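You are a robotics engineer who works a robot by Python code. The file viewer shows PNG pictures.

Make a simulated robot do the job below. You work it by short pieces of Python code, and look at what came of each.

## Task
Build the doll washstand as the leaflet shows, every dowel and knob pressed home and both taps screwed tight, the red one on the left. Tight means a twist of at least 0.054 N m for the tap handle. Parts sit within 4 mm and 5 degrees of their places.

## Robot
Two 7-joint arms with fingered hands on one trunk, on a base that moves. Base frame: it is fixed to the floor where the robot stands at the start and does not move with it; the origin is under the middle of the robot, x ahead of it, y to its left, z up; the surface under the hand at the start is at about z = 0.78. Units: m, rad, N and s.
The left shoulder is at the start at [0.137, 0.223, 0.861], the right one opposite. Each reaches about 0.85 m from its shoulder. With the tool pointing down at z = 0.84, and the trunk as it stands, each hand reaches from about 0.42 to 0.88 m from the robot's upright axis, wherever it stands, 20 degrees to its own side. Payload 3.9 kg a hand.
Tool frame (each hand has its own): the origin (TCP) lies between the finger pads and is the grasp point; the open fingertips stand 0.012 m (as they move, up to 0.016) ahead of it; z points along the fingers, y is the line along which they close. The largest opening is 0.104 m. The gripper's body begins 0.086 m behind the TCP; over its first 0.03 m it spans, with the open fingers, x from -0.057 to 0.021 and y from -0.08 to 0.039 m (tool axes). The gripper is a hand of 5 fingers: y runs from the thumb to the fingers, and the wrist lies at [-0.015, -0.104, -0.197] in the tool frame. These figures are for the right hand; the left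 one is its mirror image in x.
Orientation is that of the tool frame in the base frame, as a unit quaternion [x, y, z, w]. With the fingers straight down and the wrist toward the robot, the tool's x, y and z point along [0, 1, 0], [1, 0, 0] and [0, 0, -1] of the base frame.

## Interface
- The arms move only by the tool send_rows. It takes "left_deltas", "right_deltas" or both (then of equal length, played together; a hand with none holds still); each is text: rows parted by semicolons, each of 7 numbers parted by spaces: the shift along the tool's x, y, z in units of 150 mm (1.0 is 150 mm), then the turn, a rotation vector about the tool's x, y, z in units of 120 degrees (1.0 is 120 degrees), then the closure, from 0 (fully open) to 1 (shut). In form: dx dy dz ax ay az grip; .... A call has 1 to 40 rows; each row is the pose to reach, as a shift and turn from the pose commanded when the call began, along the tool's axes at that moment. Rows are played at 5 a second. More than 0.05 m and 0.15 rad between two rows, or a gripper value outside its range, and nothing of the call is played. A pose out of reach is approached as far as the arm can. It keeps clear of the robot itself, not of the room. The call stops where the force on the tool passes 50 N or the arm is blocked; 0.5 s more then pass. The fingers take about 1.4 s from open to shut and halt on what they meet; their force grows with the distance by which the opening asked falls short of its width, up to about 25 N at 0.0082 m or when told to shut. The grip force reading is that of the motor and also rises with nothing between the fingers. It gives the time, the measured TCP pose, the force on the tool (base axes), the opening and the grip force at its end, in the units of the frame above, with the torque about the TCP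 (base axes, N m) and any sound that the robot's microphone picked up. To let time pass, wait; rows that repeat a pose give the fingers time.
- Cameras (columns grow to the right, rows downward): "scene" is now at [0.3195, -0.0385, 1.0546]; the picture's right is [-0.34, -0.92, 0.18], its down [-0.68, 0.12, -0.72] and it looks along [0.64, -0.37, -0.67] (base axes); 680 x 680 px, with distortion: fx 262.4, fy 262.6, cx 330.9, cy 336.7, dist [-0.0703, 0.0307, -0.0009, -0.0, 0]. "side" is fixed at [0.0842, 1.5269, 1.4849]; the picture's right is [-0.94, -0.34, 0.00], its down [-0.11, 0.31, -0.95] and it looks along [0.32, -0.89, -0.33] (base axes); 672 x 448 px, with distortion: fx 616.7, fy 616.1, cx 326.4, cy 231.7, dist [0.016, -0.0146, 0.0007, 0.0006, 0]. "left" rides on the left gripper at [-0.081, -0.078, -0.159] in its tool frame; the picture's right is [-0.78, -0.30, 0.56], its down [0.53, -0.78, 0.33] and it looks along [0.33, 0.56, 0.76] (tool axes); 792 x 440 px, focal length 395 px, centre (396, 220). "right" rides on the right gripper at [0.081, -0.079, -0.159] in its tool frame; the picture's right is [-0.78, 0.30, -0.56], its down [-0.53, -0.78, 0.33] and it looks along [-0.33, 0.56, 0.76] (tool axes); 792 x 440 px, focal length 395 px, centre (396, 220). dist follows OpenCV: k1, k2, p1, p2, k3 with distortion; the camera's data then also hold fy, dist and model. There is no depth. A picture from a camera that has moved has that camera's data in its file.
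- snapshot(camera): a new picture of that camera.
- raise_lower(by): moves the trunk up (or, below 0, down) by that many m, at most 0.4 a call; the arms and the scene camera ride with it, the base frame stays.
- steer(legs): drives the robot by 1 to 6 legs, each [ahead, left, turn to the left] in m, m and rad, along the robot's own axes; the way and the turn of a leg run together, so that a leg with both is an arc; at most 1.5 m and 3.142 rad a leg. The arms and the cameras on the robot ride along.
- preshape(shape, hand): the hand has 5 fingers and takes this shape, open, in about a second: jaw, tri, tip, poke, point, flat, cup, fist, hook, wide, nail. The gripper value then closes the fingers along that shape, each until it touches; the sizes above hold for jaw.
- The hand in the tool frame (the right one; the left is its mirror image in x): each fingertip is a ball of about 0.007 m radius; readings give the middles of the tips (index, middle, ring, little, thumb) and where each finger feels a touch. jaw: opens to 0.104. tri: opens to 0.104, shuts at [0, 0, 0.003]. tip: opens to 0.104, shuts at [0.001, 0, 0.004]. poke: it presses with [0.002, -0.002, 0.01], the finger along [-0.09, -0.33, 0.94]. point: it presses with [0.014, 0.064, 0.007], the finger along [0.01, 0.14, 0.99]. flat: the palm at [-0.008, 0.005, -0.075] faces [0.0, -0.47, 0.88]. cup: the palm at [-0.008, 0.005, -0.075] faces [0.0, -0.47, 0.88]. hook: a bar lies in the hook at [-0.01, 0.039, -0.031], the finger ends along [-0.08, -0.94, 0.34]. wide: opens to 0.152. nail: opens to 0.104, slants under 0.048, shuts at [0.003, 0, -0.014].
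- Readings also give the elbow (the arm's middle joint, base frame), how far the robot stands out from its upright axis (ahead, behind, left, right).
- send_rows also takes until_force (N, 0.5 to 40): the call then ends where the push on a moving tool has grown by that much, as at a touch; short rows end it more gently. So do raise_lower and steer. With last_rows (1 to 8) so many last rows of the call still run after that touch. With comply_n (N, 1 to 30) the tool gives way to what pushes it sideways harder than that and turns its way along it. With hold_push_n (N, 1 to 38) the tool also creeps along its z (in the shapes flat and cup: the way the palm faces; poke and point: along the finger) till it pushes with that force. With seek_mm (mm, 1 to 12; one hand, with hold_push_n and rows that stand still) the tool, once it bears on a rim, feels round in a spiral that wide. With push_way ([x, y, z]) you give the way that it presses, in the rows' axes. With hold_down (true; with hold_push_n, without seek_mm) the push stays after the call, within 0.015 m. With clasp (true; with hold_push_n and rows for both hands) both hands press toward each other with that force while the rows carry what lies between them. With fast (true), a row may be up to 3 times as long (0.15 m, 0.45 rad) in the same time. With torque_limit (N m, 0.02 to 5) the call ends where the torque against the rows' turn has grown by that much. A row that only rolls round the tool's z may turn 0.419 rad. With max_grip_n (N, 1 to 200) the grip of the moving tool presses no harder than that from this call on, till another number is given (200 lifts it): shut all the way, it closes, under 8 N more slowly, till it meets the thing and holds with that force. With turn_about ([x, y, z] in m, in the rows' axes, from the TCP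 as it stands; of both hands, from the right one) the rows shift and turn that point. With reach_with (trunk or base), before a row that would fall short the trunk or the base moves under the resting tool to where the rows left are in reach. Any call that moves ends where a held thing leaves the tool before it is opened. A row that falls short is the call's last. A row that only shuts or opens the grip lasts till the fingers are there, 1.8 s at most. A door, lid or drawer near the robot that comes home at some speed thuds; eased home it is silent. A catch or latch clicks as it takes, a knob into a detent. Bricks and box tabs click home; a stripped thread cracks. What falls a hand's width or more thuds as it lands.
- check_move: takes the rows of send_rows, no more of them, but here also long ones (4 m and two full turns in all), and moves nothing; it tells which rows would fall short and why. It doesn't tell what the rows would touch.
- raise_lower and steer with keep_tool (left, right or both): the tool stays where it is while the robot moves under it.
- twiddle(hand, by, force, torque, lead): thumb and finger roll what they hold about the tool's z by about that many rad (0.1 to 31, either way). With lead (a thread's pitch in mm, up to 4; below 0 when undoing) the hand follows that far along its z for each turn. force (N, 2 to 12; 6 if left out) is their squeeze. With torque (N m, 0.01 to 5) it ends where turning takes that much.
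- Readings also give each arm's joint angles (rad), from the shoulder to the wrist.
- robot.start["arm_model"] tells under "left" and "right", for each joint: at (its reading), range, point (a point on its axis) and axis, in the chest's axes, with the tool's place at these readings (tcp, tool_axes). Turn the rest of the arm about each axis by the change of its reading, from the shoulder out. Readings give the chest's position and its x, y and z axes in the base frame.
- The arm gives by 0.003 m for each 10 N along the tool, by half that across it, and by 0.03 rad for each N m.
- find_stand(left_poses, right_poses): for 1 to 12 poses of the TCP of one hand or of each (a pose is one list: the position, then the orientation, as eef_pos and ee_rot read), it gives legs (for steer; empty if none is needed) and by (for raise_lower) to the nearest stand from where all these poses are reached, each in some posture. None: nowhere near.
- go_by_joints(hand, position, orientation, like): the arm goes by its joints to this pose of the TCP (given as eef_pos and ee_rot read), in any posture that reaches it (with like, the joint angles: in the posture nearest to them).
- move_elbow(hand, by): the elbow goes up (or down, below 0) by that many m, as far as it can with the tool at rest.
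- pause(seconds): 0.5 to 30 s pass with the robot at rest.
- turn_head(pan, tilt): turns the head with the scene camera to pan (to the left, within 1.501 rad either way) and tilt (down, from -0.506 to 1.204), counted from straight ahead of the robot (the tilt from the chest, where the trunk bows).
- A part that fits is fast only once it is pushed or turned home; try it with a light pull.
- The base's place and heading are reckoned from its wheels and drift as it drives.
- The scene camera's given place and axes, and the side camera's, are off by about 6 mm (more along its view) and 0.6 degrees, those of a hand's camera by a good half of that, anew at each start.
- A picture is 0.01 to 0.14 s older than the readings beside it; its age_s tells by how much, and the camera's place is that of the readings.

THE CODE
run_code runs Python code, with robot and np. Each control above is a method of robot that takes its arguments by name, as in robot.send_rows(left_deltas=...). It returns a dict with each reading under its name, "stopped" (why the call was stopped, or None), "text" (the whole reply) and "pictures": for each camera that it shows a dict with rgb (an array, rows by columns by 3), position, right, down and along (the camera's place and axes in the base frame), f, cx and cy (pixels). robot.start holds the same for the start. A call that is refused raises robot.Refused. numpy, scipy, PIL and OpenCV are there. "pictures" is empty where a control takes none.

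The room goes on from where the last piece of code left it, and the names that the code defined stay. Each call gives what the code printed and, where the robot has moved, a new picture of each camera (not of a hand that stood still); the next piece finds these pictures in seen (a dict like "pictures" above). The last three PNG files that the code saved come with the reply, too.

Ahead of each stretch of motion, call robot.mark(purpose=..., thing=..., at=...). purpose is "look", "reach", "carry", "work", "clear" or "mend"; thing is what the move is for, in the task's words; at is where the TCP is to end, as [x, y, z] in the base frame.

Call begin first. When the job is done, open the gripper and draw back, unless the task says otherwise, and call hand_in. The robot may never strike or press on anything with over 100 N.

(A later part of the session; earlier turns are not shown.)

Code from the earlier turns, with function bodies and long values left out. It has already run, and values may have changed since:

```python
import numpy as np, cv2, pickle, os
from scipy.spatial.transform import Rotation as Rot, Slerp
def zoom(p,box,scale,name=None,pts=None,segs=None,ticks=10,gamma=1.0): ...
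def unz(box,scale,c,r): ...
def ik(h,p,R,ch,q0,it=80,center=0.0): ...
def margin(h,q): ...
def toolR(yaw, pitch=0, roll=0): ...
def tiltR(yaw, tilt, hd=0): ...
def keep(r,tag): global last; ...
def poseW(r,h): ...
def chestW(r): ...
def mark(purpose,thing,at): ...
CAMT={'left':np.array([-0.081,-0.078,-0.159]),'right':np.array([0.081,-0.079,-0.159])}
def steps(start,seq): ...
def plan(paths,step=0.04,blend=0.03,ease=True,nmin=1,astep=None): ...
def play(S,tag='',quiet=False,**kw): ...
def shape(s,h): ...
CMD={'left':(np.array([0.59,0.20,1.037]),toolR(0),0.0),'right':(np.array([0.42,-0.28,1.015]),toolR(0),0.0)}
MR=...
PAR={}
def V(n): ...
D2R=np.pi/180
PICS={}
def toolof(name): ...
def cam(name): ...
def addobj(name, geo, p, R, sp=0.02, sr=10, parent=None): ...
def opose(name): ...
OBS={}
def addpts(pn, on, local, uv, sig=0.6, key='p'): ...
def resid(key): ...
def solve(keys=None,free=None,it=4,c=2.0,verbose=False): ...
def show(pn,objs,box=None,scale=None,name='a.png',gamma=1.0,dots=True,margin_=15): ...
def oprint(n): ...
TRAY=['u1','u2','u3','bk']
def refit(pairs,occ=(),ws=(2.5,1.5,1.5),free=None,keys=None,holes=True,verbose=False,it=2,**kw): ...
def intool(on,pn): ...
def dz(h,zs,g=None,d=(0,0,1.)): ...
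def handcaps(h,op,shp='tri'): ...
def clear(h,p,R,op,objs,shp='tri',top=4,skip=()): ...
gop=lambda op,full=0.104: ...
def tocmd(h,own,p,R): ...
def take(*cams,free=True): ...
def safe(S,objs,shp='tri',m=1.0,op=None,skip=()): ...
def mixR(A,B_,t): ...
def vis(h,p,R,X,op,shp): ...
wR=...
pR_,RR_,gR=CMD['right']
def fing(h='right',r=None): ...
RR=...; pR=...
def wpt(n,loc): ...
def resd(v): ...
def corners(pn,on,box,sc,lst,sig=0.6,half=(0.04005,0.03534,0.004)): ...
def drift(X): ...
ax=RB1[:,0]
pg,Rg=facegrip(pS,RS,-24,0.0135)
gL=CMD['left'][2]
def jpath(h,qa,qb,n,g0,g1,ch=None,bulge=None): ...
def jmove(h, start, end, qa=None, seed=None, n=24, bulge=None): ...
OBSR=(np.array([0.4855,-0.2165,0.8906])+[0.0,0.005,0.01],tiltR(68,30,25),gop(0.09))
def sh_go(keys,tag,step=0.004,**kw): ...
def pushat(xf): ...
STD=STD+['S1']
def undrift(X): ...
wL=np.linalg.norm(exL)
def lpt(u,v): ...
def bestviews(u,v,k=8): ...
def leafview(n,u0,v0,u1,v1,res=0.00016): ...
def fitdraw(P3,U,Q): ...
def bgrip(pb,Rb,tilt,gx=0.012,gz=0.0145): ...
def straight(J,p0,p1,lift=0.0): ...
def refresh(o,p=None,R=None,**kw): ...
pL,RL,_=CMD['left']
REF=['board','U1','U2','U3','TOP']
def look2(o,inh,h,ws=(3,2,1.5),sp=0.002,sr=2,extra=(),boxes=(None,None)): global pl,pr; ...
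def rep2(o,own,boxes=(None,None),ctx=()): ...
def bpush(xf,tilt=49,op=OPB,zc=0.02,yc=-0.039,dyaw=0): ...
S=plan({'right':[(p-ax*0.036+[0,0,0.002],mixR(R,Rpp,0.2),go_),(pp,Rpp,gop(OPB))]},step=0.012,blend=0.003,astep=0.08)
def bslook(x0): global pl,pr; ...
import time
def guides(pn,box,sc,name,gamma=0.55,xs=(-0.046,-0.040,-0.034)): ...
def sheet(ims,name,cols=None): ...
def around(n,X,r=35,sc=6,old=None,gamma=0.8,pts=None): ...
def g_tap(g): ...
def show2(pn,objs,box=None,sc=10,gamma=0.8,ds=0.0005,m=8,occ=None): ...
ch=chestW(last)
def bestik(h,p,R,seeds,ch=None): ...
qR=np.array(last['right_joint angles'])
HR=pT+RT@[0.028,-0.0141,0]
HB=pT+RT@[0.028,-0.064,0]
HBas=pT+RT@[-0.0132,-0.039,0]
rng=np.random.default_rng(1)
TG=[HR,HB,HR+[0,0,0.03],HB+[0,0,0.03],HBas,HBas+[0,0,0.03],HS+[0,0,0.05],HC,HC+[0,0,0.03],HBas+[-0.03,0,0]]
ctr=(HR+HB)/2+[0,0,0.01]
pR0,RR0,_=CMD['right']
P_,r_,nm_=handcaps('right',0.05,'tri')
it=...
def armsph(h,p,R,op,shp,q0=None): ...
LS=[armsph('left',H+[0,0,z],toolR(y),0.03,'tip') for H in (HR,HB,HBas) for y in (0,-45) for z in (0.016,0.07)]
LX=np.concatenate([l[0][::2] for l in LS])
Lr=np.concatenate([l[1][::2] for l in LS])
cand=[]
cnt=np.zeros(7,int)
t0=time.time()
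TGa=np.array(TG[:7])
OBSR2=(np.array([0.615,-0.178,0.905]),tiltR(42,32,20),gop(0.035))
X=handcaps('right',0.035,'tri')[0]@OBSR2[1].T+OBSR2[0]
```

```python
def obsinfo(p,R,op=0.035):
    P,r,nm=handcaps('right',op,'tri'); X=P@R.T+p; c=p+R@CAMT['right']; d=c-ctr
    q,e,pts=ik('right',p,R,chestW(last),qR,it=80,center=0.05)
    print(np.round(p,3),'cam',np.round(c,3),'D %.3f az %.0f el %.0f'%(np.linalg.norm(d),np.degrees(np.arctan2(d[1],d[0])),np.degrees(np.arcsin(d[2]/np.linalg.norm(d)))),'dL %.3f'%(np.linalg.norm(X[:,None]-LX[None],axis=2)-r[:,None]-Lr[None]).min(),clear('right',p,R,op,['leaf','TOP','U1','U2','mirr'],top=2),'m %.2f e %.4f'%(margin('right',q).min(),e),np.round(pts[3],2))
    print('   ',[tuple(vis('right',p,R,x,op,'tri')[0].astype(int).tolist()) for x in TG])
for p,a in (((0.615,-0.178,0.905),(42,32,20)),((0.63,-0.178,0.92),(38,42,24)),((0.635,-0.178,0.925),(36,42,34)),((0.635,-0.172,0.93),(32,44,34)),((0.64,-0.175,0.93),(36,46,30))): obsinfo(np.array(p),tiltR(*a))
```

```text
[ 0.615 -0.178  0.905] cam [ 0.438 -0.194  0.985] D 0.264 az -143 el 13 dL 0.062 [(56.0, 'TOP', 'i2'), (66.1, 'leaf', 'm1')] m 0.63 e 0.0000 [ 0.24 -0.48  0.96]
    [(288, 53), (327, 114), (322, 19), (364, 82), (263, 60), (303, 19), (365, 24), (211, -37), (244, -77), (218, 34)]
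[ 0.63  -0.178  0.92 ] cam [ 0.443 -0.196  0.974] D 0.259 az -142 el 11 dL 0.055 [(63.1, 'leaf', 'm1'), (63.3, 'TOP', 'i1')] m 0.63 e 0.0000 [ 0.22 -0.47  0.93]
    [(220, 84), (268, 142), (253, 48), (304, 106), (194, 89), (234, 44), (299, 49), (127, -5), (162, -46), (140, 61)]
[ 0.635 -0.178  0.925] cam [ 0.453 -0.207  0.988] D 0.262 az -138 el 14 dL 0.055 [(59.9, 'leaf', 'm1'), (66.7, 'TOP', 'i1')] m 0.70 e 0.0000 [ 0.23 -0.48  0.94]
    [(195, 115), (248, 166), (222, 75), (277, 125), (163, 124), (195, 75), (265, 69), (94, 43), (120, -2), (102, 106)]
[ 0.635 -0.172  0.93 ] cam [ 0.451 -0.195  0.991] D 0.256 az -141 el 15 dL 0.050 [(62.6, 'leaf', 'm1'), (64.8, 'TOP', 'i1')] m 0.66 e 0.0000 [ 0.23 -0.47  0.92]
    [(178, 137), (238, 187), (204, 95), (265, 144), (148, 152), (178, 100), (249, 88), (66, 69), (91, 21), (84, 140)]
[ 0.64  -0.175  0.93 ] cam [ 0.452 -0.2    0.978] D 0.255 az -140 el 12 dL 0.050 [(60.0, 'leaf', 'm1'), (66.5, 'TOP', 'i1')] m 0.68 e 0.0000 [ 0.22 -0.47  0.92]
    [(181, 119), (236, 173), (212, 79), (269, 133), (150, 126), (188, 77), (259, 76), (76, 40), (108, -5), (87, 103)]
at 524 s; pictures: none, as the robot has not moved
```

```python
OBSR2=(np.array([0.645,-0.165,0.933]),tiltR(32,44,35),gop(0.035)); obsinfo(*OBSR2[:2])
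pR,RR,gR=CMD['right']; pL,RL,gL=CMD['left']; print(ax,gR,gL,clear('left',pL,RL,0.104,STD,'tip'))
TAPR=drift(opose('tr0')[0]); ZG=0.0161   # cross middle over the collar's underside
Rg=toolR(45); pa=TAPR+[0,0,ZG+0.0035+0.030]
wR=[(pR-ax*0.035+[0,0,0.002],RR,gR),(np.array([0.515,-0.125,0.85]),mixR(RR,OBSR2[1],0.35),gR),(np.array([0.57,-0.172,0.905]),mixR(RR,OBSR2[1],0.8),OBSR2[2]),OBSR2]
wL=[(np.array([0.53,0.19,0.90]),mixR(RL,Rg,0.25),0.2),(np.array([0.68,0.35,0.90]),mixR(RL,Rg,0.85),gop(0.04)),(pa+[0,0,0.02],Rg,gop(0.032)),(pa,Rg,gop(0.032))]
CMDsave=dict(CMD); CMD['left']=(pL,RL,0.0)
S=plan({'left':wL,'right':wR},step=0.045,blend=0.04)
TRAY=['red','blue','cup','spout','basin','table']
print(safe(S,{'left':STD+TRAY,'right':STD+['leaf','mirr','table']},{'left':'tip','right':'tri'},m=-5))
print([clear('right',p,R,0.104*(1-g),STD+['bs'],top=1)[0] for p,R,g in S['right']])
print(vis('left',pa,Rg,TAPR+[0,0,0.016],0.032,'tip'))
CMD.update(CMDsave)
```

```text
[ 0.645 -0.165  0.933] cam [ 0.462 -0.19   0.996] D 0.246 az -140 el 17 dL 0.041 [(55.6, 'leaf', 'm1'), (60.6, 'TOP', 'i1')] m 0.70 e 0.0000 [ 0.24 -0.46  0.92]
    [(170, 148), (231, 199), (195, 103), (259, 154), (135, 166), (166, 111), (241, 96), (51, 79), (76, 28), (64, 156)]
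[0.9986 0.0536 0.0002] 0.8269230769230769 0.13461538461538458 [(31.5, 'K3', 'i1'), (34.8, 'TOP', 'i1'), (41.1, 'D3', 'i1'), (44.9, 'U3', 'i1')]
left clear [(18.2, 'red', 'thumb', 55), (19.6, 'TOP', 'i1', 3), (20.1, 'TOP', 'i1', 4)]
right clear [(9.7, 'board', 'i1', 0), (11.7, 'board', 'thumb', 1), (15.1, 'board', 'thumb', 2)]
left 19 rows; sim err 0.0002 margin 0.31 elbow zmin 0.94 q end [ 1.36  0.51 -0.76  0.92  0.39 -1.45  0.93] elb [0.35 0.38 0.97]
right 19 rows; sim err 0.0001 margin 0.38 elbow zmin 0.92 q end [ 0.95  0.87 -0.71  1.81  0.96 -0.47  0.22] elb [ 0.24 -0.46  0.92]
every row is in reach
True
[(11.7, 'board', 'thumb'), (24.3, 'board', 'thumb'), (33.6, 'board', 'thumb'), (39.9, 'board', 'thumb'), (41.6, 'U1', 'm1'), (43.7, 'U1', 'm1'), (47.4, 'U1', 'm1'), (45.5, 'U1', 'm1'), (38.8, 'TOP', 'm2'), (34.7, 'TOP', 'm2'), (35.2, 'TOP', 'm2'), (34.4, 'TOP', 'i2'), (37.0, 'TOP', 'i2'), (43.6, 'TOP', 'i2'), (49.6, 'TOP', 'i1'), (52.9, 'TOP', 'i1'), (56.2, 'TOP', 'i1'), (59.1, 'TOP', 'i1'), (60.6, 'TOP', 'i1')]
(array([435., 305.]), 7.6, 0.223, array([-0.0095,  0.5041, -0.8636]))
at 524 s; pictures: scene, side
```

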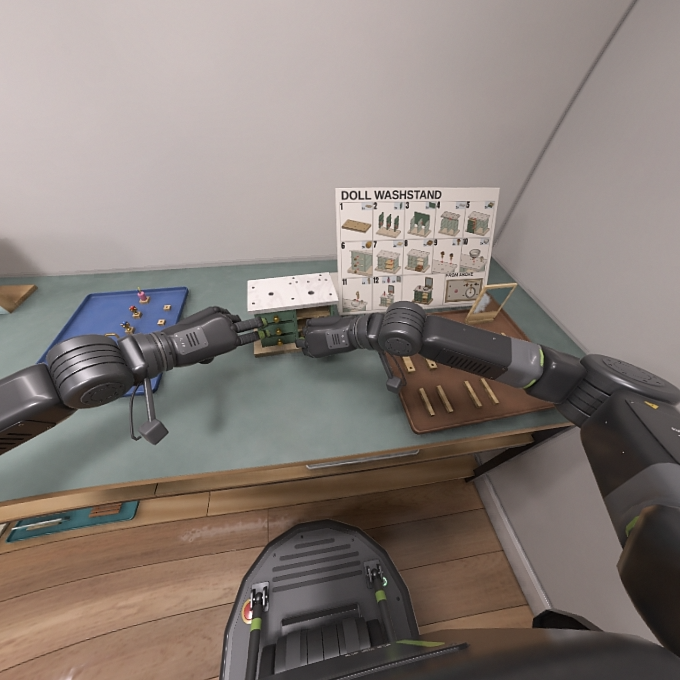

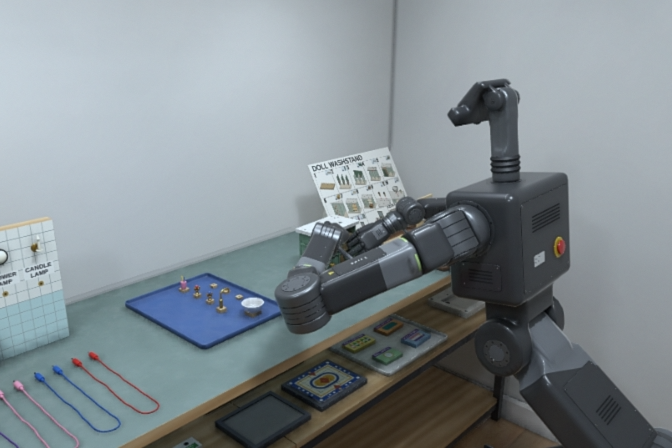

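```python
mark('reach','red tap',pa)
shape('tip','left')
S=plan({'left':wL,'right':wR},step=0.045,blend=0.04)
r=play(S,'to red tap',max_grip_n=5)
pl,pr,ps=take('left','right','scene')
addobj('HR','thold',TAPR,np.eye(3),sp=[0.002,0.002,0.0006],sr=[0.1,0.1,3]); addobj('TR','tap',[0,0,0],np.eye(3),sp=[0.0003,0.0003,0.0001],sr=[0.5,0.5,5],parent='HR')
sheet([show2(pl,['HR','TR'],m=25,sc=8)],'a.png'); print(r['left_fingertips'])
```

```text
left tip 0.0921 [[0.0002, 0.058, 0.0022], [0.0091, -0.0036, -0.0417], [0.0249, -0.0068, -0.0557], [0.0367, -0.0084, -0.0625], [0.0002, -0.0581, 0.0027]]
t=530.4 stopped=None
  left [0.7271 0.4015 0.8416] yaw 44.86 z [-0.0031  0.0047 -1.    ] F [ 0.8 -0.1  0.5] M [ 0.04  0.01 -0.01] open 0.0318 gf 0.2 
     q [1.353, 0.51, -0.737, 0.929, 0.377, -1.459, 0.925] elb [0.35  0.377 0.971]
  right [ 0.645  -0.1658  0.9309] yaw 31.20 z [ 0.569   0.4043 -0.7161] F [0.3 0.  0.5] M [ 0.03 -0.01 -0.02] open 0.0345 gf 0.2 
     q [0.927, 0.874, -0.689, 1.826, 0.97, -0.463, 0.204] elb [ 0.234 -0.461  0.918]
  | left joints allow a turn about the tool's z of: [1.396, -0.524]
  | right joints allow a turn about the tool's z of: [2.269, 0.0]
  meas-cmd left [3.8 0.9 0. ] [ 0.27  0.18 -0.14]
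  meas-cmd right [ 0.  -0.8 -2.1] [ 0.16 -0.22  0.39]
[[-0.0008, 0.0234, 0.0038], [0.0095, -0.0042, -0.0469], [0.0253, -0.0073, -0.0543], [0.0367, -0.0084, -0.0625], [-0.0006, -0.0244, 0.0031]]
at 530 s; pictures: scene, right, left, side, a.png
```

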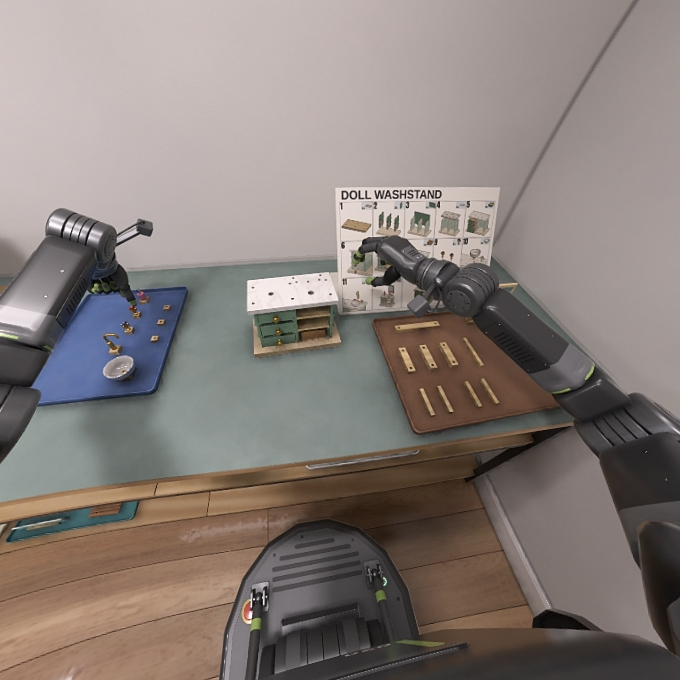

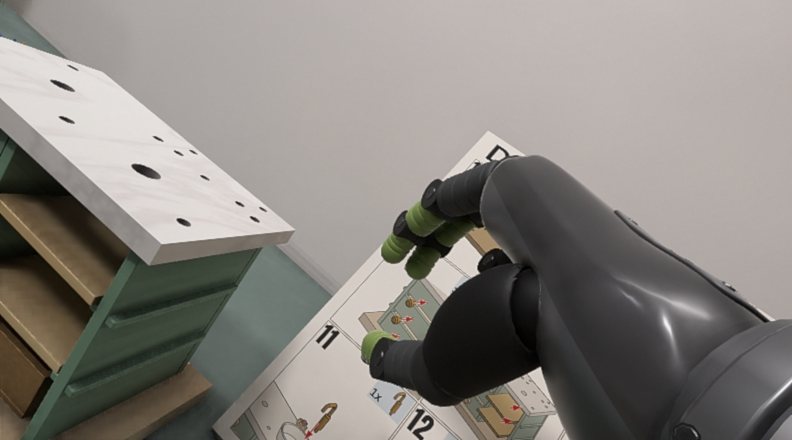

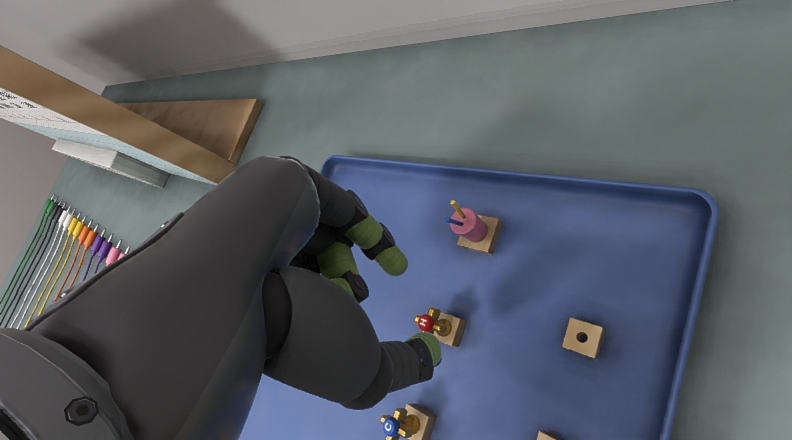

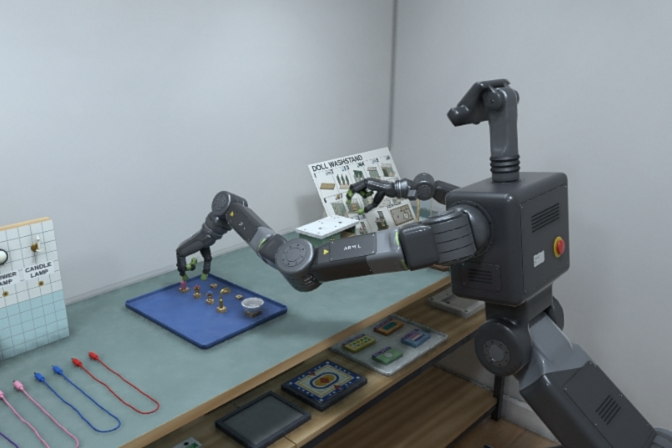

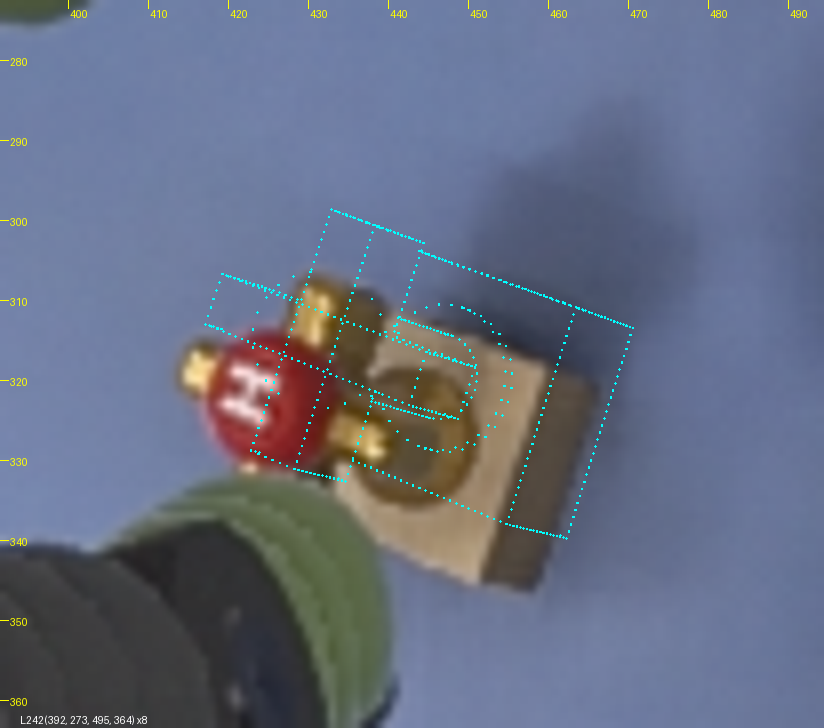

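```python
bx=(392,273,495,364)
addpts(pl,'HR',lambda g:[(g['a']/2,-g['a']/2,0),(-g['a']/2,-g['a']/2,0),(g['a']/2,-g['a']/2,-g['h']),(-g['a']/2,-g['a']/2,-g['h']),(g['a']/2,g['a']/2,0)],[unz(bx,8,*q) for q in ((547,366),(481,583),(599,383),(538,592),(386,315))],0.5)
PAR['obj:HR']['s'][:2]=0.005
solve([(pl,'HR','p')],['obj:HR'],verbose=True); oprint('HR')
refit([(pl,o) for o in ('HR','TR')],occ=['HR','TR'],ws=(2,1.5,1.2),free=['obj:HR','obj:TR'],spacing=1.5,verbose=True); oprint('HR'); oprint('TR')
print('in tool',intool('TR',pl)[0]*1000, toolof(pl)[0], CMD['left'][0])
addobj('HB','thold',opose('HR')[0]+[-0.055,0,0],np.eye(3),sp=[0.002,0.002,0.0002],sr=[0.1,0.1,3]); addobj('TB','tap',[0,0,0],np.eye(3),sp=[0.0003,0.0003,0.0001],sr=[0.5,0.5,5],parent='HB')
sheet([show2(pl,['HR','TR'],m=12,sc=8),show2(pl,['HB','TB'],m=12,sc=8),zoom(cam(pl),(435,192,510,262),8)],'a.png')
refit([(pr,k) for k in REF],occ=STD,free=['pic:'+pr],ws=(6,4,2,1.5),verbose=True); print(V('pic:'+pr))
show(pr,STD+['bs'],name='b.png')
```

```text
('L242', 'HR', 'p') 10 med 0.27 px, >1px: 3
HR [719.  401.3 791.8] rpy [ 0.  -0.  -0.7] sd [0.21 0.35 0.59] [0.1  0.1  1.09]
('L242', 'HR', 'p') 10 med 0.39 px, >1px: 2
('L242', 'HR', 'e') 84 med 0.15 px, >1px: 0
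('L242', 'TR', 'e') 107 med 0.33 px, >1px: 8
HR [718.5 401.7 791.4] rpy [-0.01  0.04  0.9 ] sd [0.06 0.27 0.52] [0.1  0.1  0.44]
TR [718.7 401.7 791.4] rpy [-0.48  0.76  0.18] sd [0.1  0.15 0.1 ] [0.38 0.31 0.77]
in tool [ 5.0702 -4.7194 49.9201] [0.7257 0.4013 0.8413] [0.7233 0.4006 0.8416]
('R243', 'board', 'e') 60 med 0.12 px, >1px: 3
('R243', 'U1', 'e') 357 med 0.51 px, >1px: 58
('R243', 'U2', 'e') 4 med 0.70 px, >1px: 1
('R243', 'TOP', 'e') 262 med 0.23 px, >1px: 0
('R243', 'TOP', 'h') 20 med 0.10 px, >1px: 0
[ 0.0006  0.0005  0.0005 -0.0025 -0.0025  0.0002]
b.png box (0, 21, 310, 440) scale 2.387
at 530 s; pictures: a.png, b.png
```

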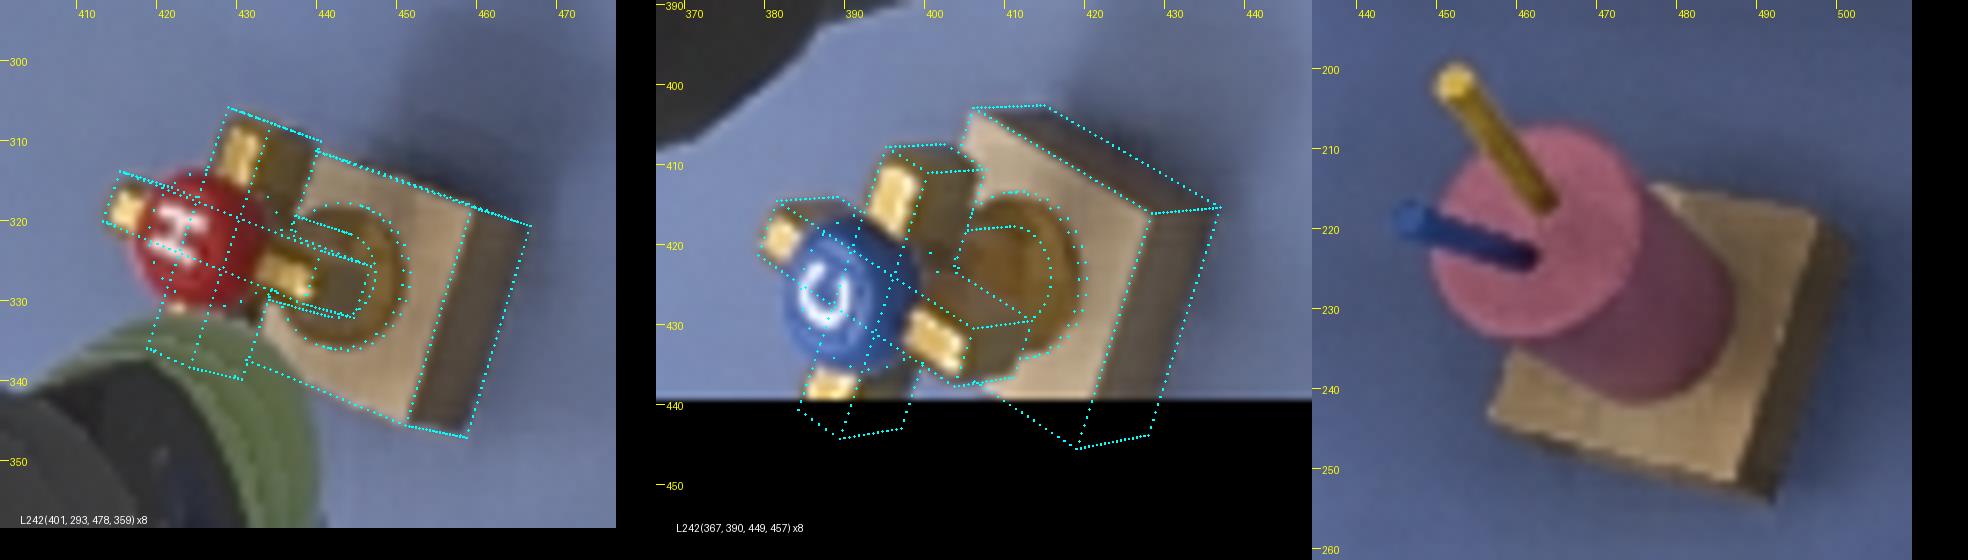

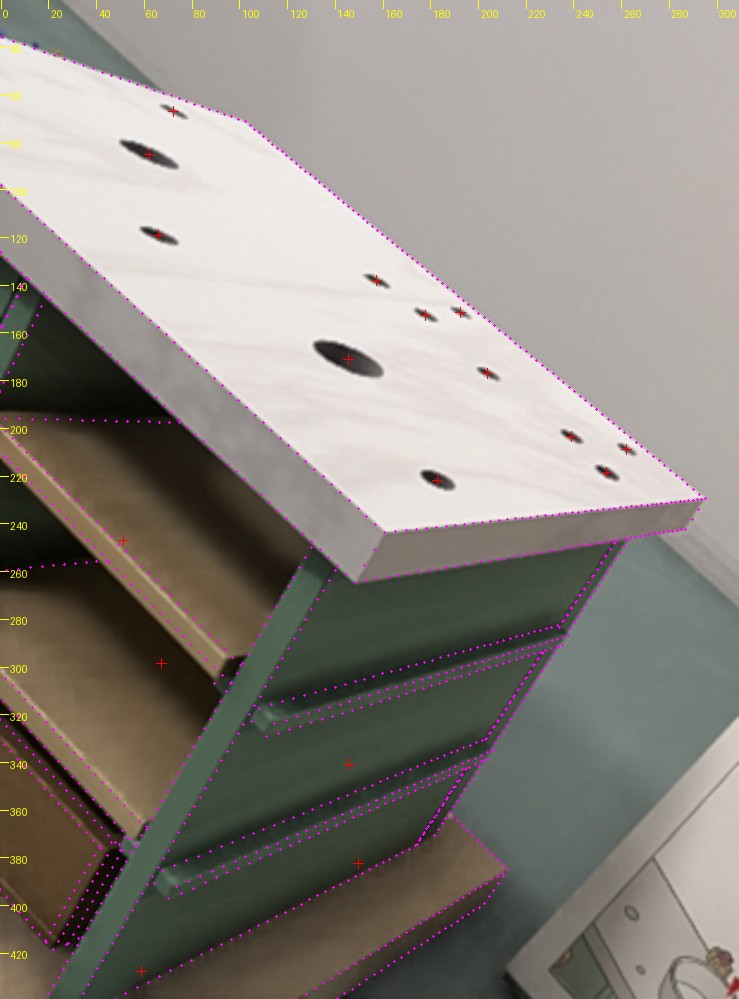

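```python
p_old=pl; pl=take('left'); print(toolof(pl)[0],toolof(p_old)[0])
refit([(pl,o) for o in ('HR','TR')],occ=['HR','TR'],ws=(3,2,1.5,1.2),free=['pic:'+pl],spacing=1.5,verbose=True); print(V('pic:'+pl)); print('in tool',intool('TR',pl)[0]*1000)
ptap=opose('TR')[0]; ptap[2]=0.7917; ptap[1]-=0.0002
Rg=toolR(45.3); pg=ptap+[0,0,ZG+0.0035]-Rg@np.array([-0.0007,-0.0003,0])
pc,Rc=tocmd('left',pl,pg,Rg); print(pg,pc)
mark('reach','red tap',pg)
S=plan({'left':[(pc+[0,0,0.014],Rc,gop(0.028)),(pc,Rc,gop(0.028))]},step=0.012,blend=0.008)
r=play(S,'down to red')
pl=take('left'); refit([(pl,o) for o in ('HR','TR')],occ=['HR','TR'],ws=(4,3,2,1.5,1.2),free=['pic:'+pl],spacing=1.5,verbose=True); print(V('pic:'+pl)); print('in tool',intool('TR',pl)[0]*1000, r['left_fingertips'])
sheet([show2(pl,['HR','TR'],m=40,sc=7)],'a.png')
```

```text
[0.7257 0.4013 0.8413] [0.7257 0.4013 0.8413]
('L245', 'HR', 'e') 84 med 0.15 px, >1px: 0
('L245', 'TR', 'e') 108 med 0.32 px, >1px: 5
[-0.     -0.0001  0.0001  0.001  -0.0015 -0.0001]
in tool [ 5.1402 -4.682  50.0114]
[0.7184 0.4022 0.8113] [0.7161 0.4016 0.8115]
t=531.5 stopped=None
  left [0.7189 0.4018 0.8116] yaw 44.86 z [-0.0031  0.0047 -1.    ] F [-0.7 -0.2 -0.3] M [-0.01 -0.02  0.  ] open 0.0263 gf 0.1 
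     q [1.292, 0.538, -0.768, 0.97, 0.396, -1.422, 0.972] elb [0.338 0.386 0.959]
  | left joints allow a turn about the tool's z of: [1.396, -0.698]
  meas-cmd left [2.8 0.1 0.1] [ 0.49  0.22 -0.47]
('L246', 'HR', 'e') 71 med 0.19 px, >1px: 2
('L246', 'TR', 'e') 183 med 0.37 px, >1px: 8
[-0.      0.0002 -0.0006 -0.0004  0.0007 -0.    ]
in tool [-0.9184  0.4884 19.4088] [[-0.0001, 0.0209, 0.0045], [0.0095, -0.0042, -0.0469], [0.0253, -0.0073, -0.0543], [0.0367, -0.0084, -0.0625], [-0.0002, -0.0217, 0.0036]]
at 532 s; pictures: scene, left, side, a.png
```

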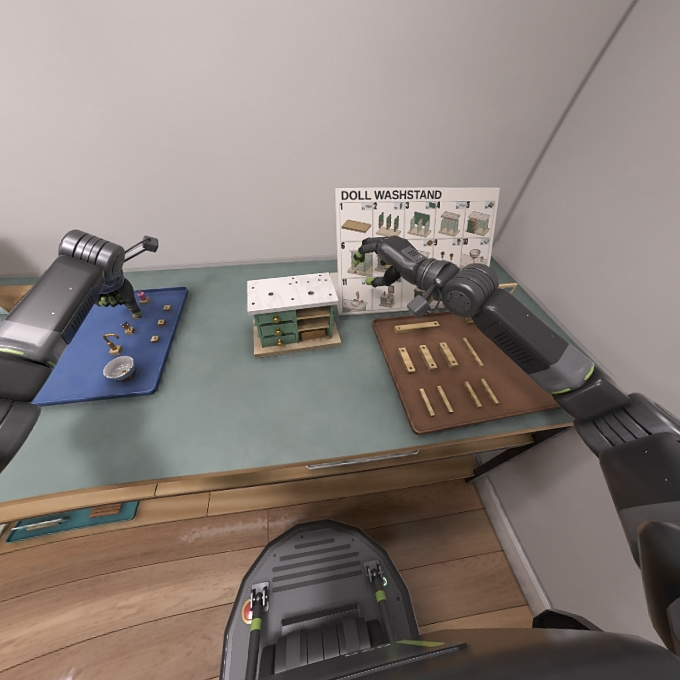

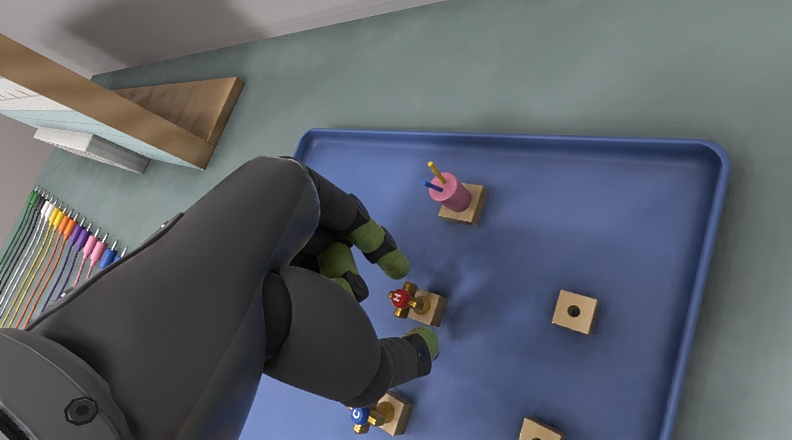

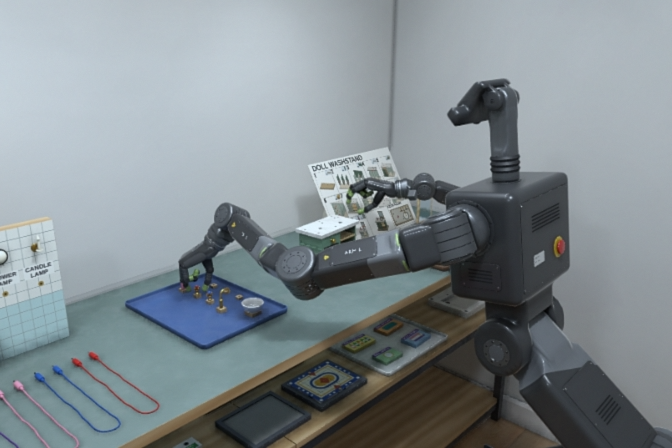

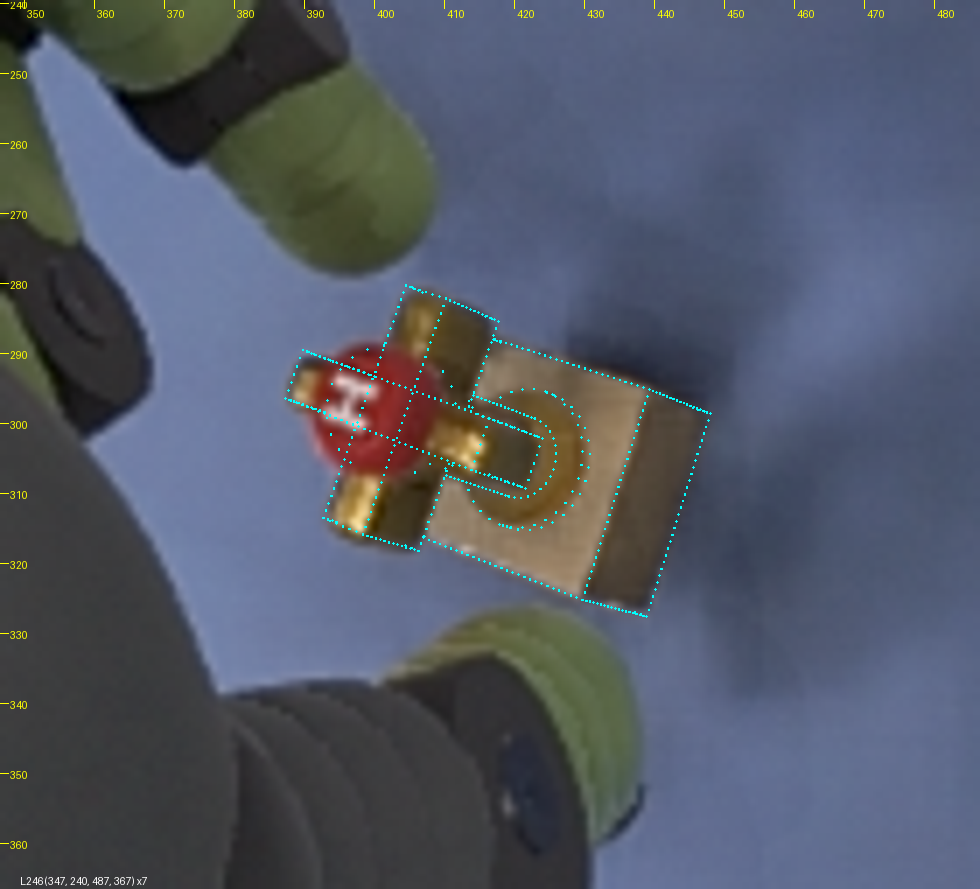

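```python
r=play(dz('left',[0],g=1.0),'close red',max_grip_n=5); fing('left')
pl=take('left'); sheet([show2(pl,['HR','TR'],m=30,sc=7)],'a.png')
```

```text
t=533.0 stopped=None
  left [0.719  0.4023 0.8115] yaw 44.86 z [-0.0031  0.0047 -1.    ] F [0.3 0.4 1. ] M [ 0.03 -0.02  0.01] open 0.0086 gf 4.7 
     q [1.292, 0.538, -0.766, 0.969, 0.394, -1.422, 0.972] elb [0.338 0.386 0.959]
  | left_mean force: [0.02, -0.1, 0.12]
  | left_touch: [[-0.0008, 0.0059, 0.0041], -, -, -, [-0.0006, -0.0082, 0.003]]
  | right_mean force: [0.09, -0.15, 0.12]
  | left joints allow a turn about the tool's z of: [1.396, -0.698]
  meas-cmd left [2.9 0.6 0. ] [ 0.49  0.22 -0.47]
   i [726.6 409.3 806.9] tool [-0.4 10.4  4.6] touch-mid W [-2.9 -3.5  0.5]
   m [709.5 404.7 863.8] tool [  8.7  -5.  -52.3] touch-mid W None
   t [709.3 393.  808.3] tool [  0.2 -13.4   3.2] touch-mid W [4.3 3.1 0.2]
at 533 s; pictures: scene, left, side, a.png
```

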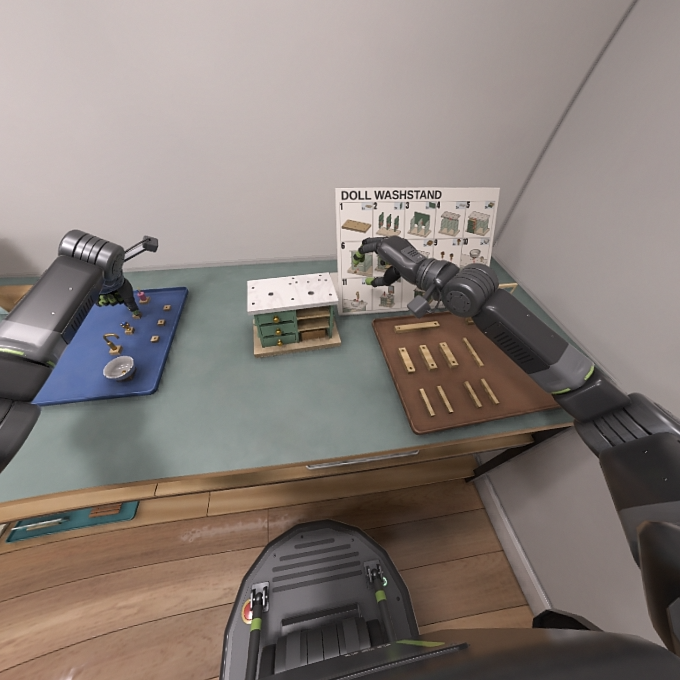

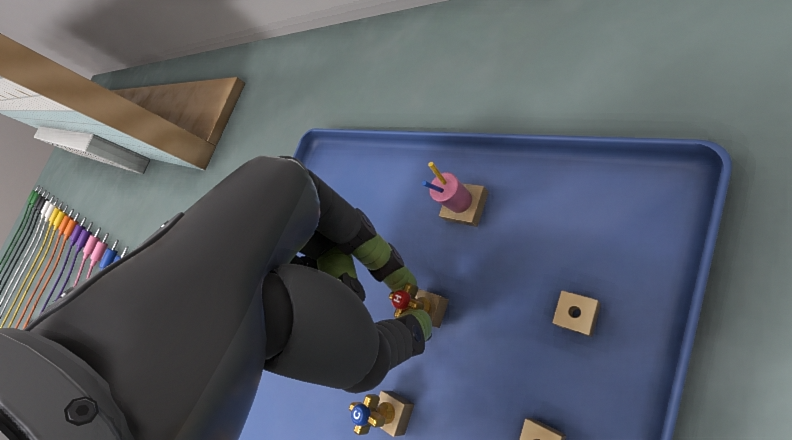

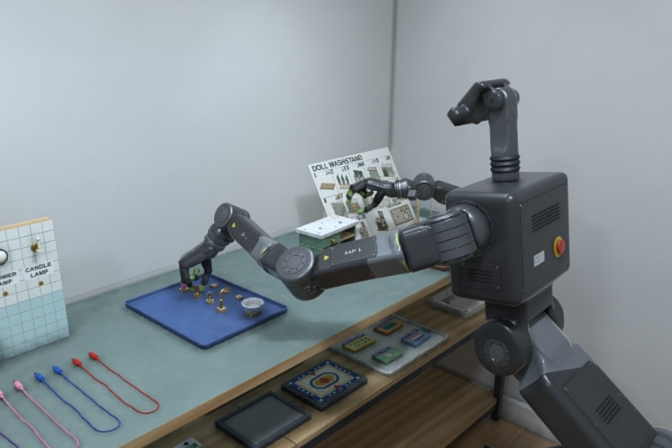

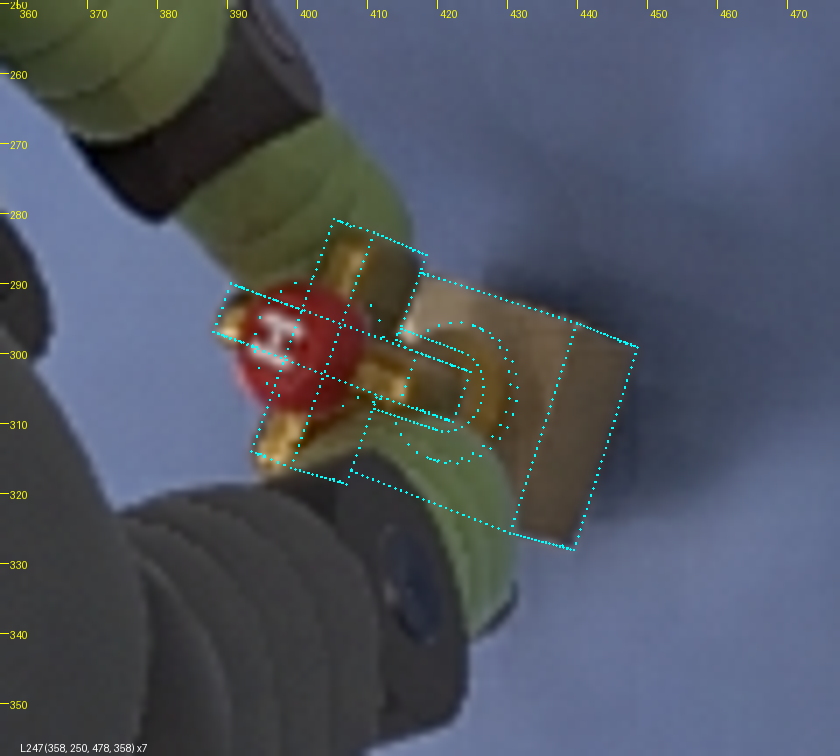

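```python
p0,R0,g0=CMD['left']; Ri=toolR(-25); pa=HR+[0,0,0.040]
wL=[(p0+[0,0,0.018],R0,1.0),(p0+[-0.004,-0.015,0.06],R0,1.0),(np.array([0.68,0.22,0.96]),mixR(R0,Ri,0.45),1.0),(np.array([0.645,0.04,0.975]),mixR(R0,Ri,0.95),1.0),(pa+[-0.001,0,0.008],Ri,1.0),(pa+[-0.001,0,0],Ri,1.0)]
S0=dz('left',[0.003,0.008,0.014]); sv=CMD['left']; CMD['left']=S0['left'][-1]
S=plan({'left':wL[1:]},step=0.045,blend=0.035); CMD['left']=sv; S['left']=S0['left']+S['left']
print(steps(CMD['left'],S['left']))
ok=safe(S,STD+['cup','blue','spout','basin'],'tip',m=5,op=0.009)
print([np.round(p,3) for p,R,g in S['left']][:8])
if ok:
    mark('carry','red tap',HR+[0,0,0.026]); r=play(S,'carry red'); fing('left')
    pl,pr=take('left','right')
```

```text
(np.float64(0.04328610297746185), 0.13014337234024884)
left clear [(20.9, 'blue', 'thumb2', 0), (21.4, 'blue', 'thumb2', 1), (22.3, 'blue', 'thumb2', 2)]
left 17 rows; sim err 0.0001 margin 0.30 elbow zmin 0.96 q end [ 1.47  0.1  -0.85  1.31  0.77 -1.56  0.44] elb [0.39 0.25 1.  ]
every row is in reach
[array([0.716, 0.402, 0.814]), array([0.716, 0.402, 0.819]), array([0.716, 0.402, 0.825]), array([0.715, 0.396, 0.843]), array([0.711, 0.38 , 0.872]), array([0.704, 0.344, 0.894]), array([0.697, 0.307, 0.914]), array([0.689, 0.269, 0.934])]
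t=537.4 stopped=None
  left [ 0.6417 -0.0131  0.9534] yaw -25.11 z [ 0.0016  0.0042 -1.    ] F [ 0.6 -0.4 -0.7] M [ 0.02 -0.    0.  ] open 0.0086 gf 5.1 
     q [1.47, 0.103, -0.836, 1.312, 0.761, -1.573, 0.431] elb [0.389 0.247 0.998]
  | left_touch: [[-0.0012, 0.0062, 0.0036], -, -, -, [-0.0005, -0.0083, 0.003]]
  | left joints allow a turn about the tool's z of: [1.222, -1.571]
  meas-cmd left [ 1.6  0.7 -0.4] [ 0.24 -0.09 -0.11]
   i [651.  -17.8 948.8] tool [-0.4 10.4  4.6] touch-mid W [-4.1  1.1  1. ]
   m [ 643.    -4.8 1010.7] tool [  8.3  -2.3 -57.3] touch-mid W None
   t [631.1  -7.7 950.1] tool [  0.4 -11.9   3.3] touch-mid W [ 2.9 -2.3  0.3]
at 537 s; pictures: scene, left, side
```

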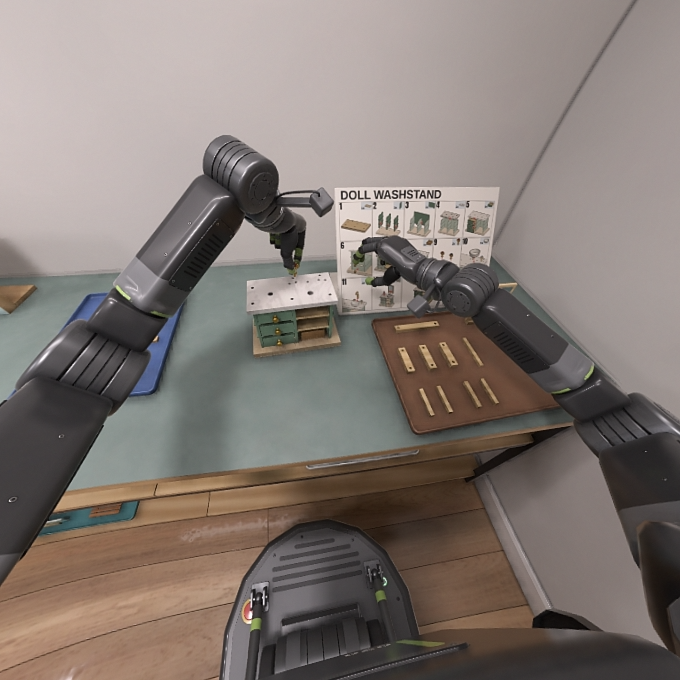

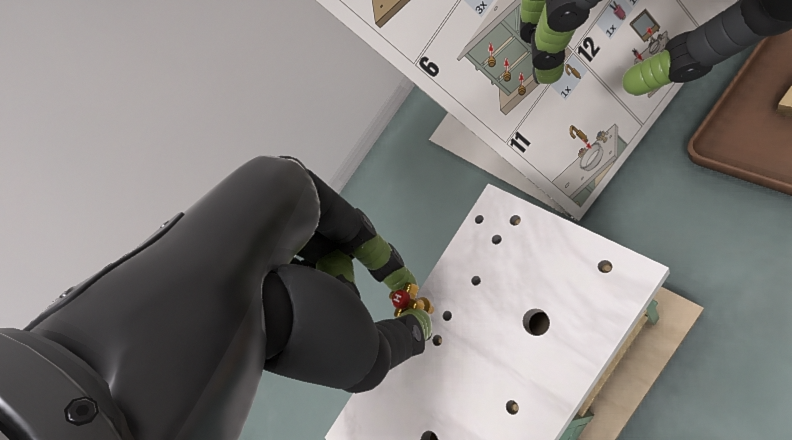

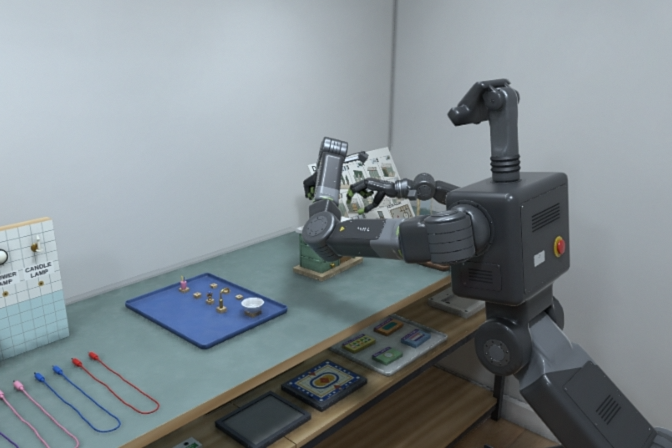

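```python
prR=V('pic:R243').copy()
def regtop(pl,pr,occ=None):
    if pr: PAR['pic:'+pr]['v'][:]=prR
    P=[n for n in (pl,pr) if n]
    refit([(n,'TOP') for n in P],occ=occ or STD,free=['pic:'+n for n in P],ws=(4,2.5,1.5,1.5))
    print([np.round(np.r_[V('pic:'+n)[:3]*1000,V('pic:'+n)[3:]/D2R],2) for n in P])
regtop(pl,pr)
inT=(np.array([-0.0005,-0.0006,0.0196]),toolR(45).T)
tp,tR=toolof(pl); addobj('T1','tap',tp+tR@inT[0],tR@inT[1],sp=0.0015,sr=4)
sheet([show2(pl,['T1'],m=25,sc=8),show2(pr,['T1'],m=25,sc=8)],'a.png')
```

```text
[array([-0.66,  1.1 , -0.33,  0.03,  0.  , -0.04]), array([ 1.43, -0.17, -0.35, -0.03, -0.16,  0.01])]
at 537 s; pictures: a.png
```

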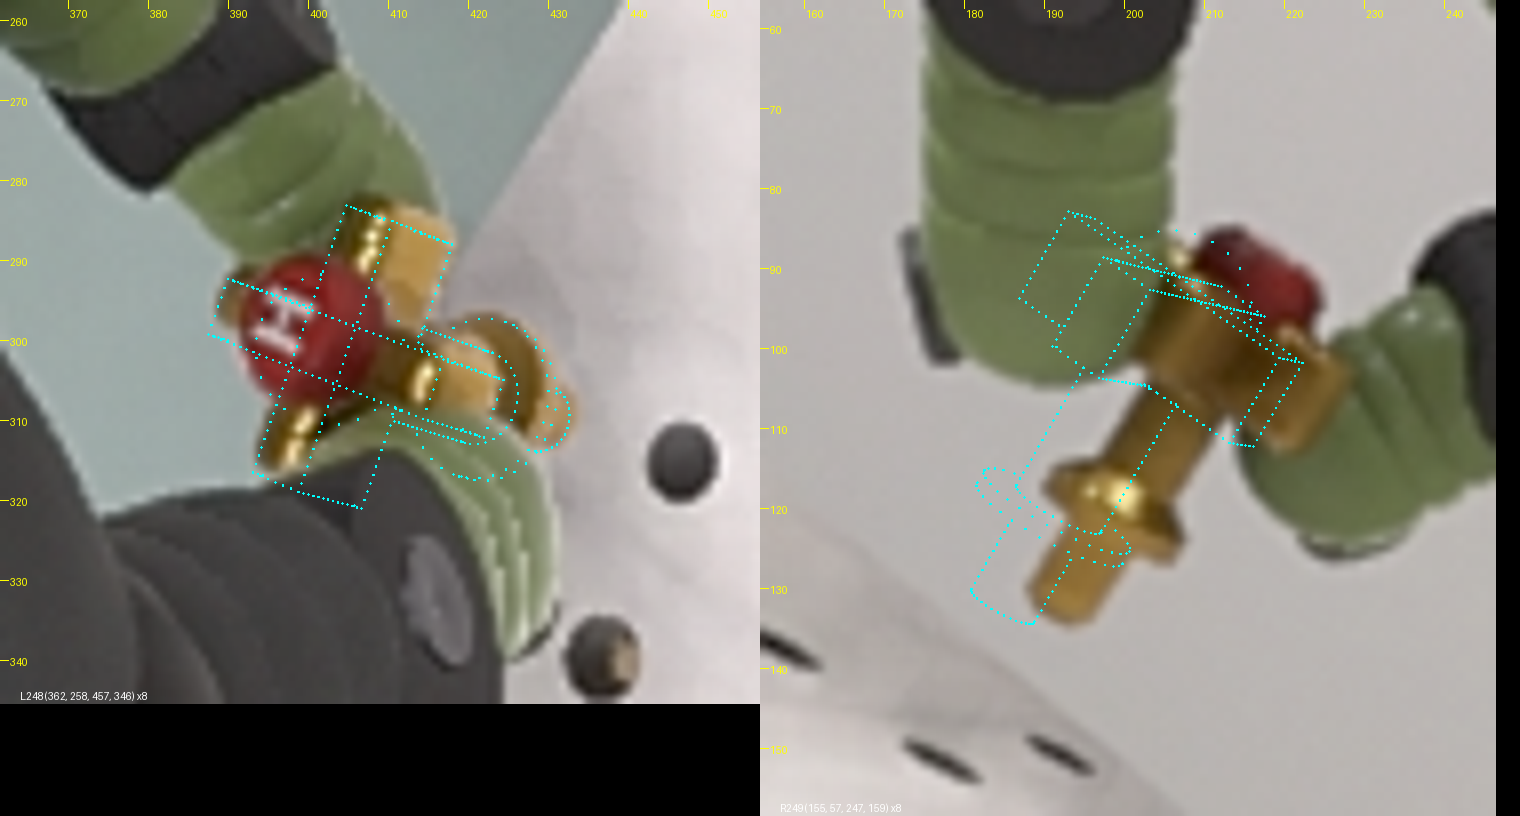

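```python
show(pl,['TOP','U1','U2','board'],name='a.png',box=(320,160,720,440)); show(pr,['TOP','U1'],name='b.png',box=(0,20,310,300))
for n in (pl,pr):
    for k in ('e','h'):
        if (n,'TOP',k) in OBS: rr=resid((n,'TOP',k)); print(n,k,len(rr),np.median(np.abs(rr)))
print(PICS[pr]['tp'],PICS['R243']['tp'],poseW(last,'right')[0], V('mount:left'),V('mount:right'))
print(PICS[pl]['tp'],poseW(last,'left')[0])
```

```text
a.png box (320, 160, 720, 440) scale 3.250
b.png box (0, 20, 310, 300) scale 3.571
L248 e 47 0.0744305865666103
R249 e 253 0.3588282047451978
R249 h 24 0.5416427351336495
[ 0.6447 -0.1651  0.932 ] [ 0.6451 -0.1654  0.9317] [ 0.6449 -0.1652  0.9307] [-0.0018  0.0017 -0.0004 -0.0028  0.0002  0.0039] [ 0.0039 -0.0001 -0.0015  0.0003  0.0046  0.002 ]
[ 0.6416 -0.0134  0.9532] [ 0.6417 -0.0131  0.9534]
at 537 s; pictures: a.png, b.png
```

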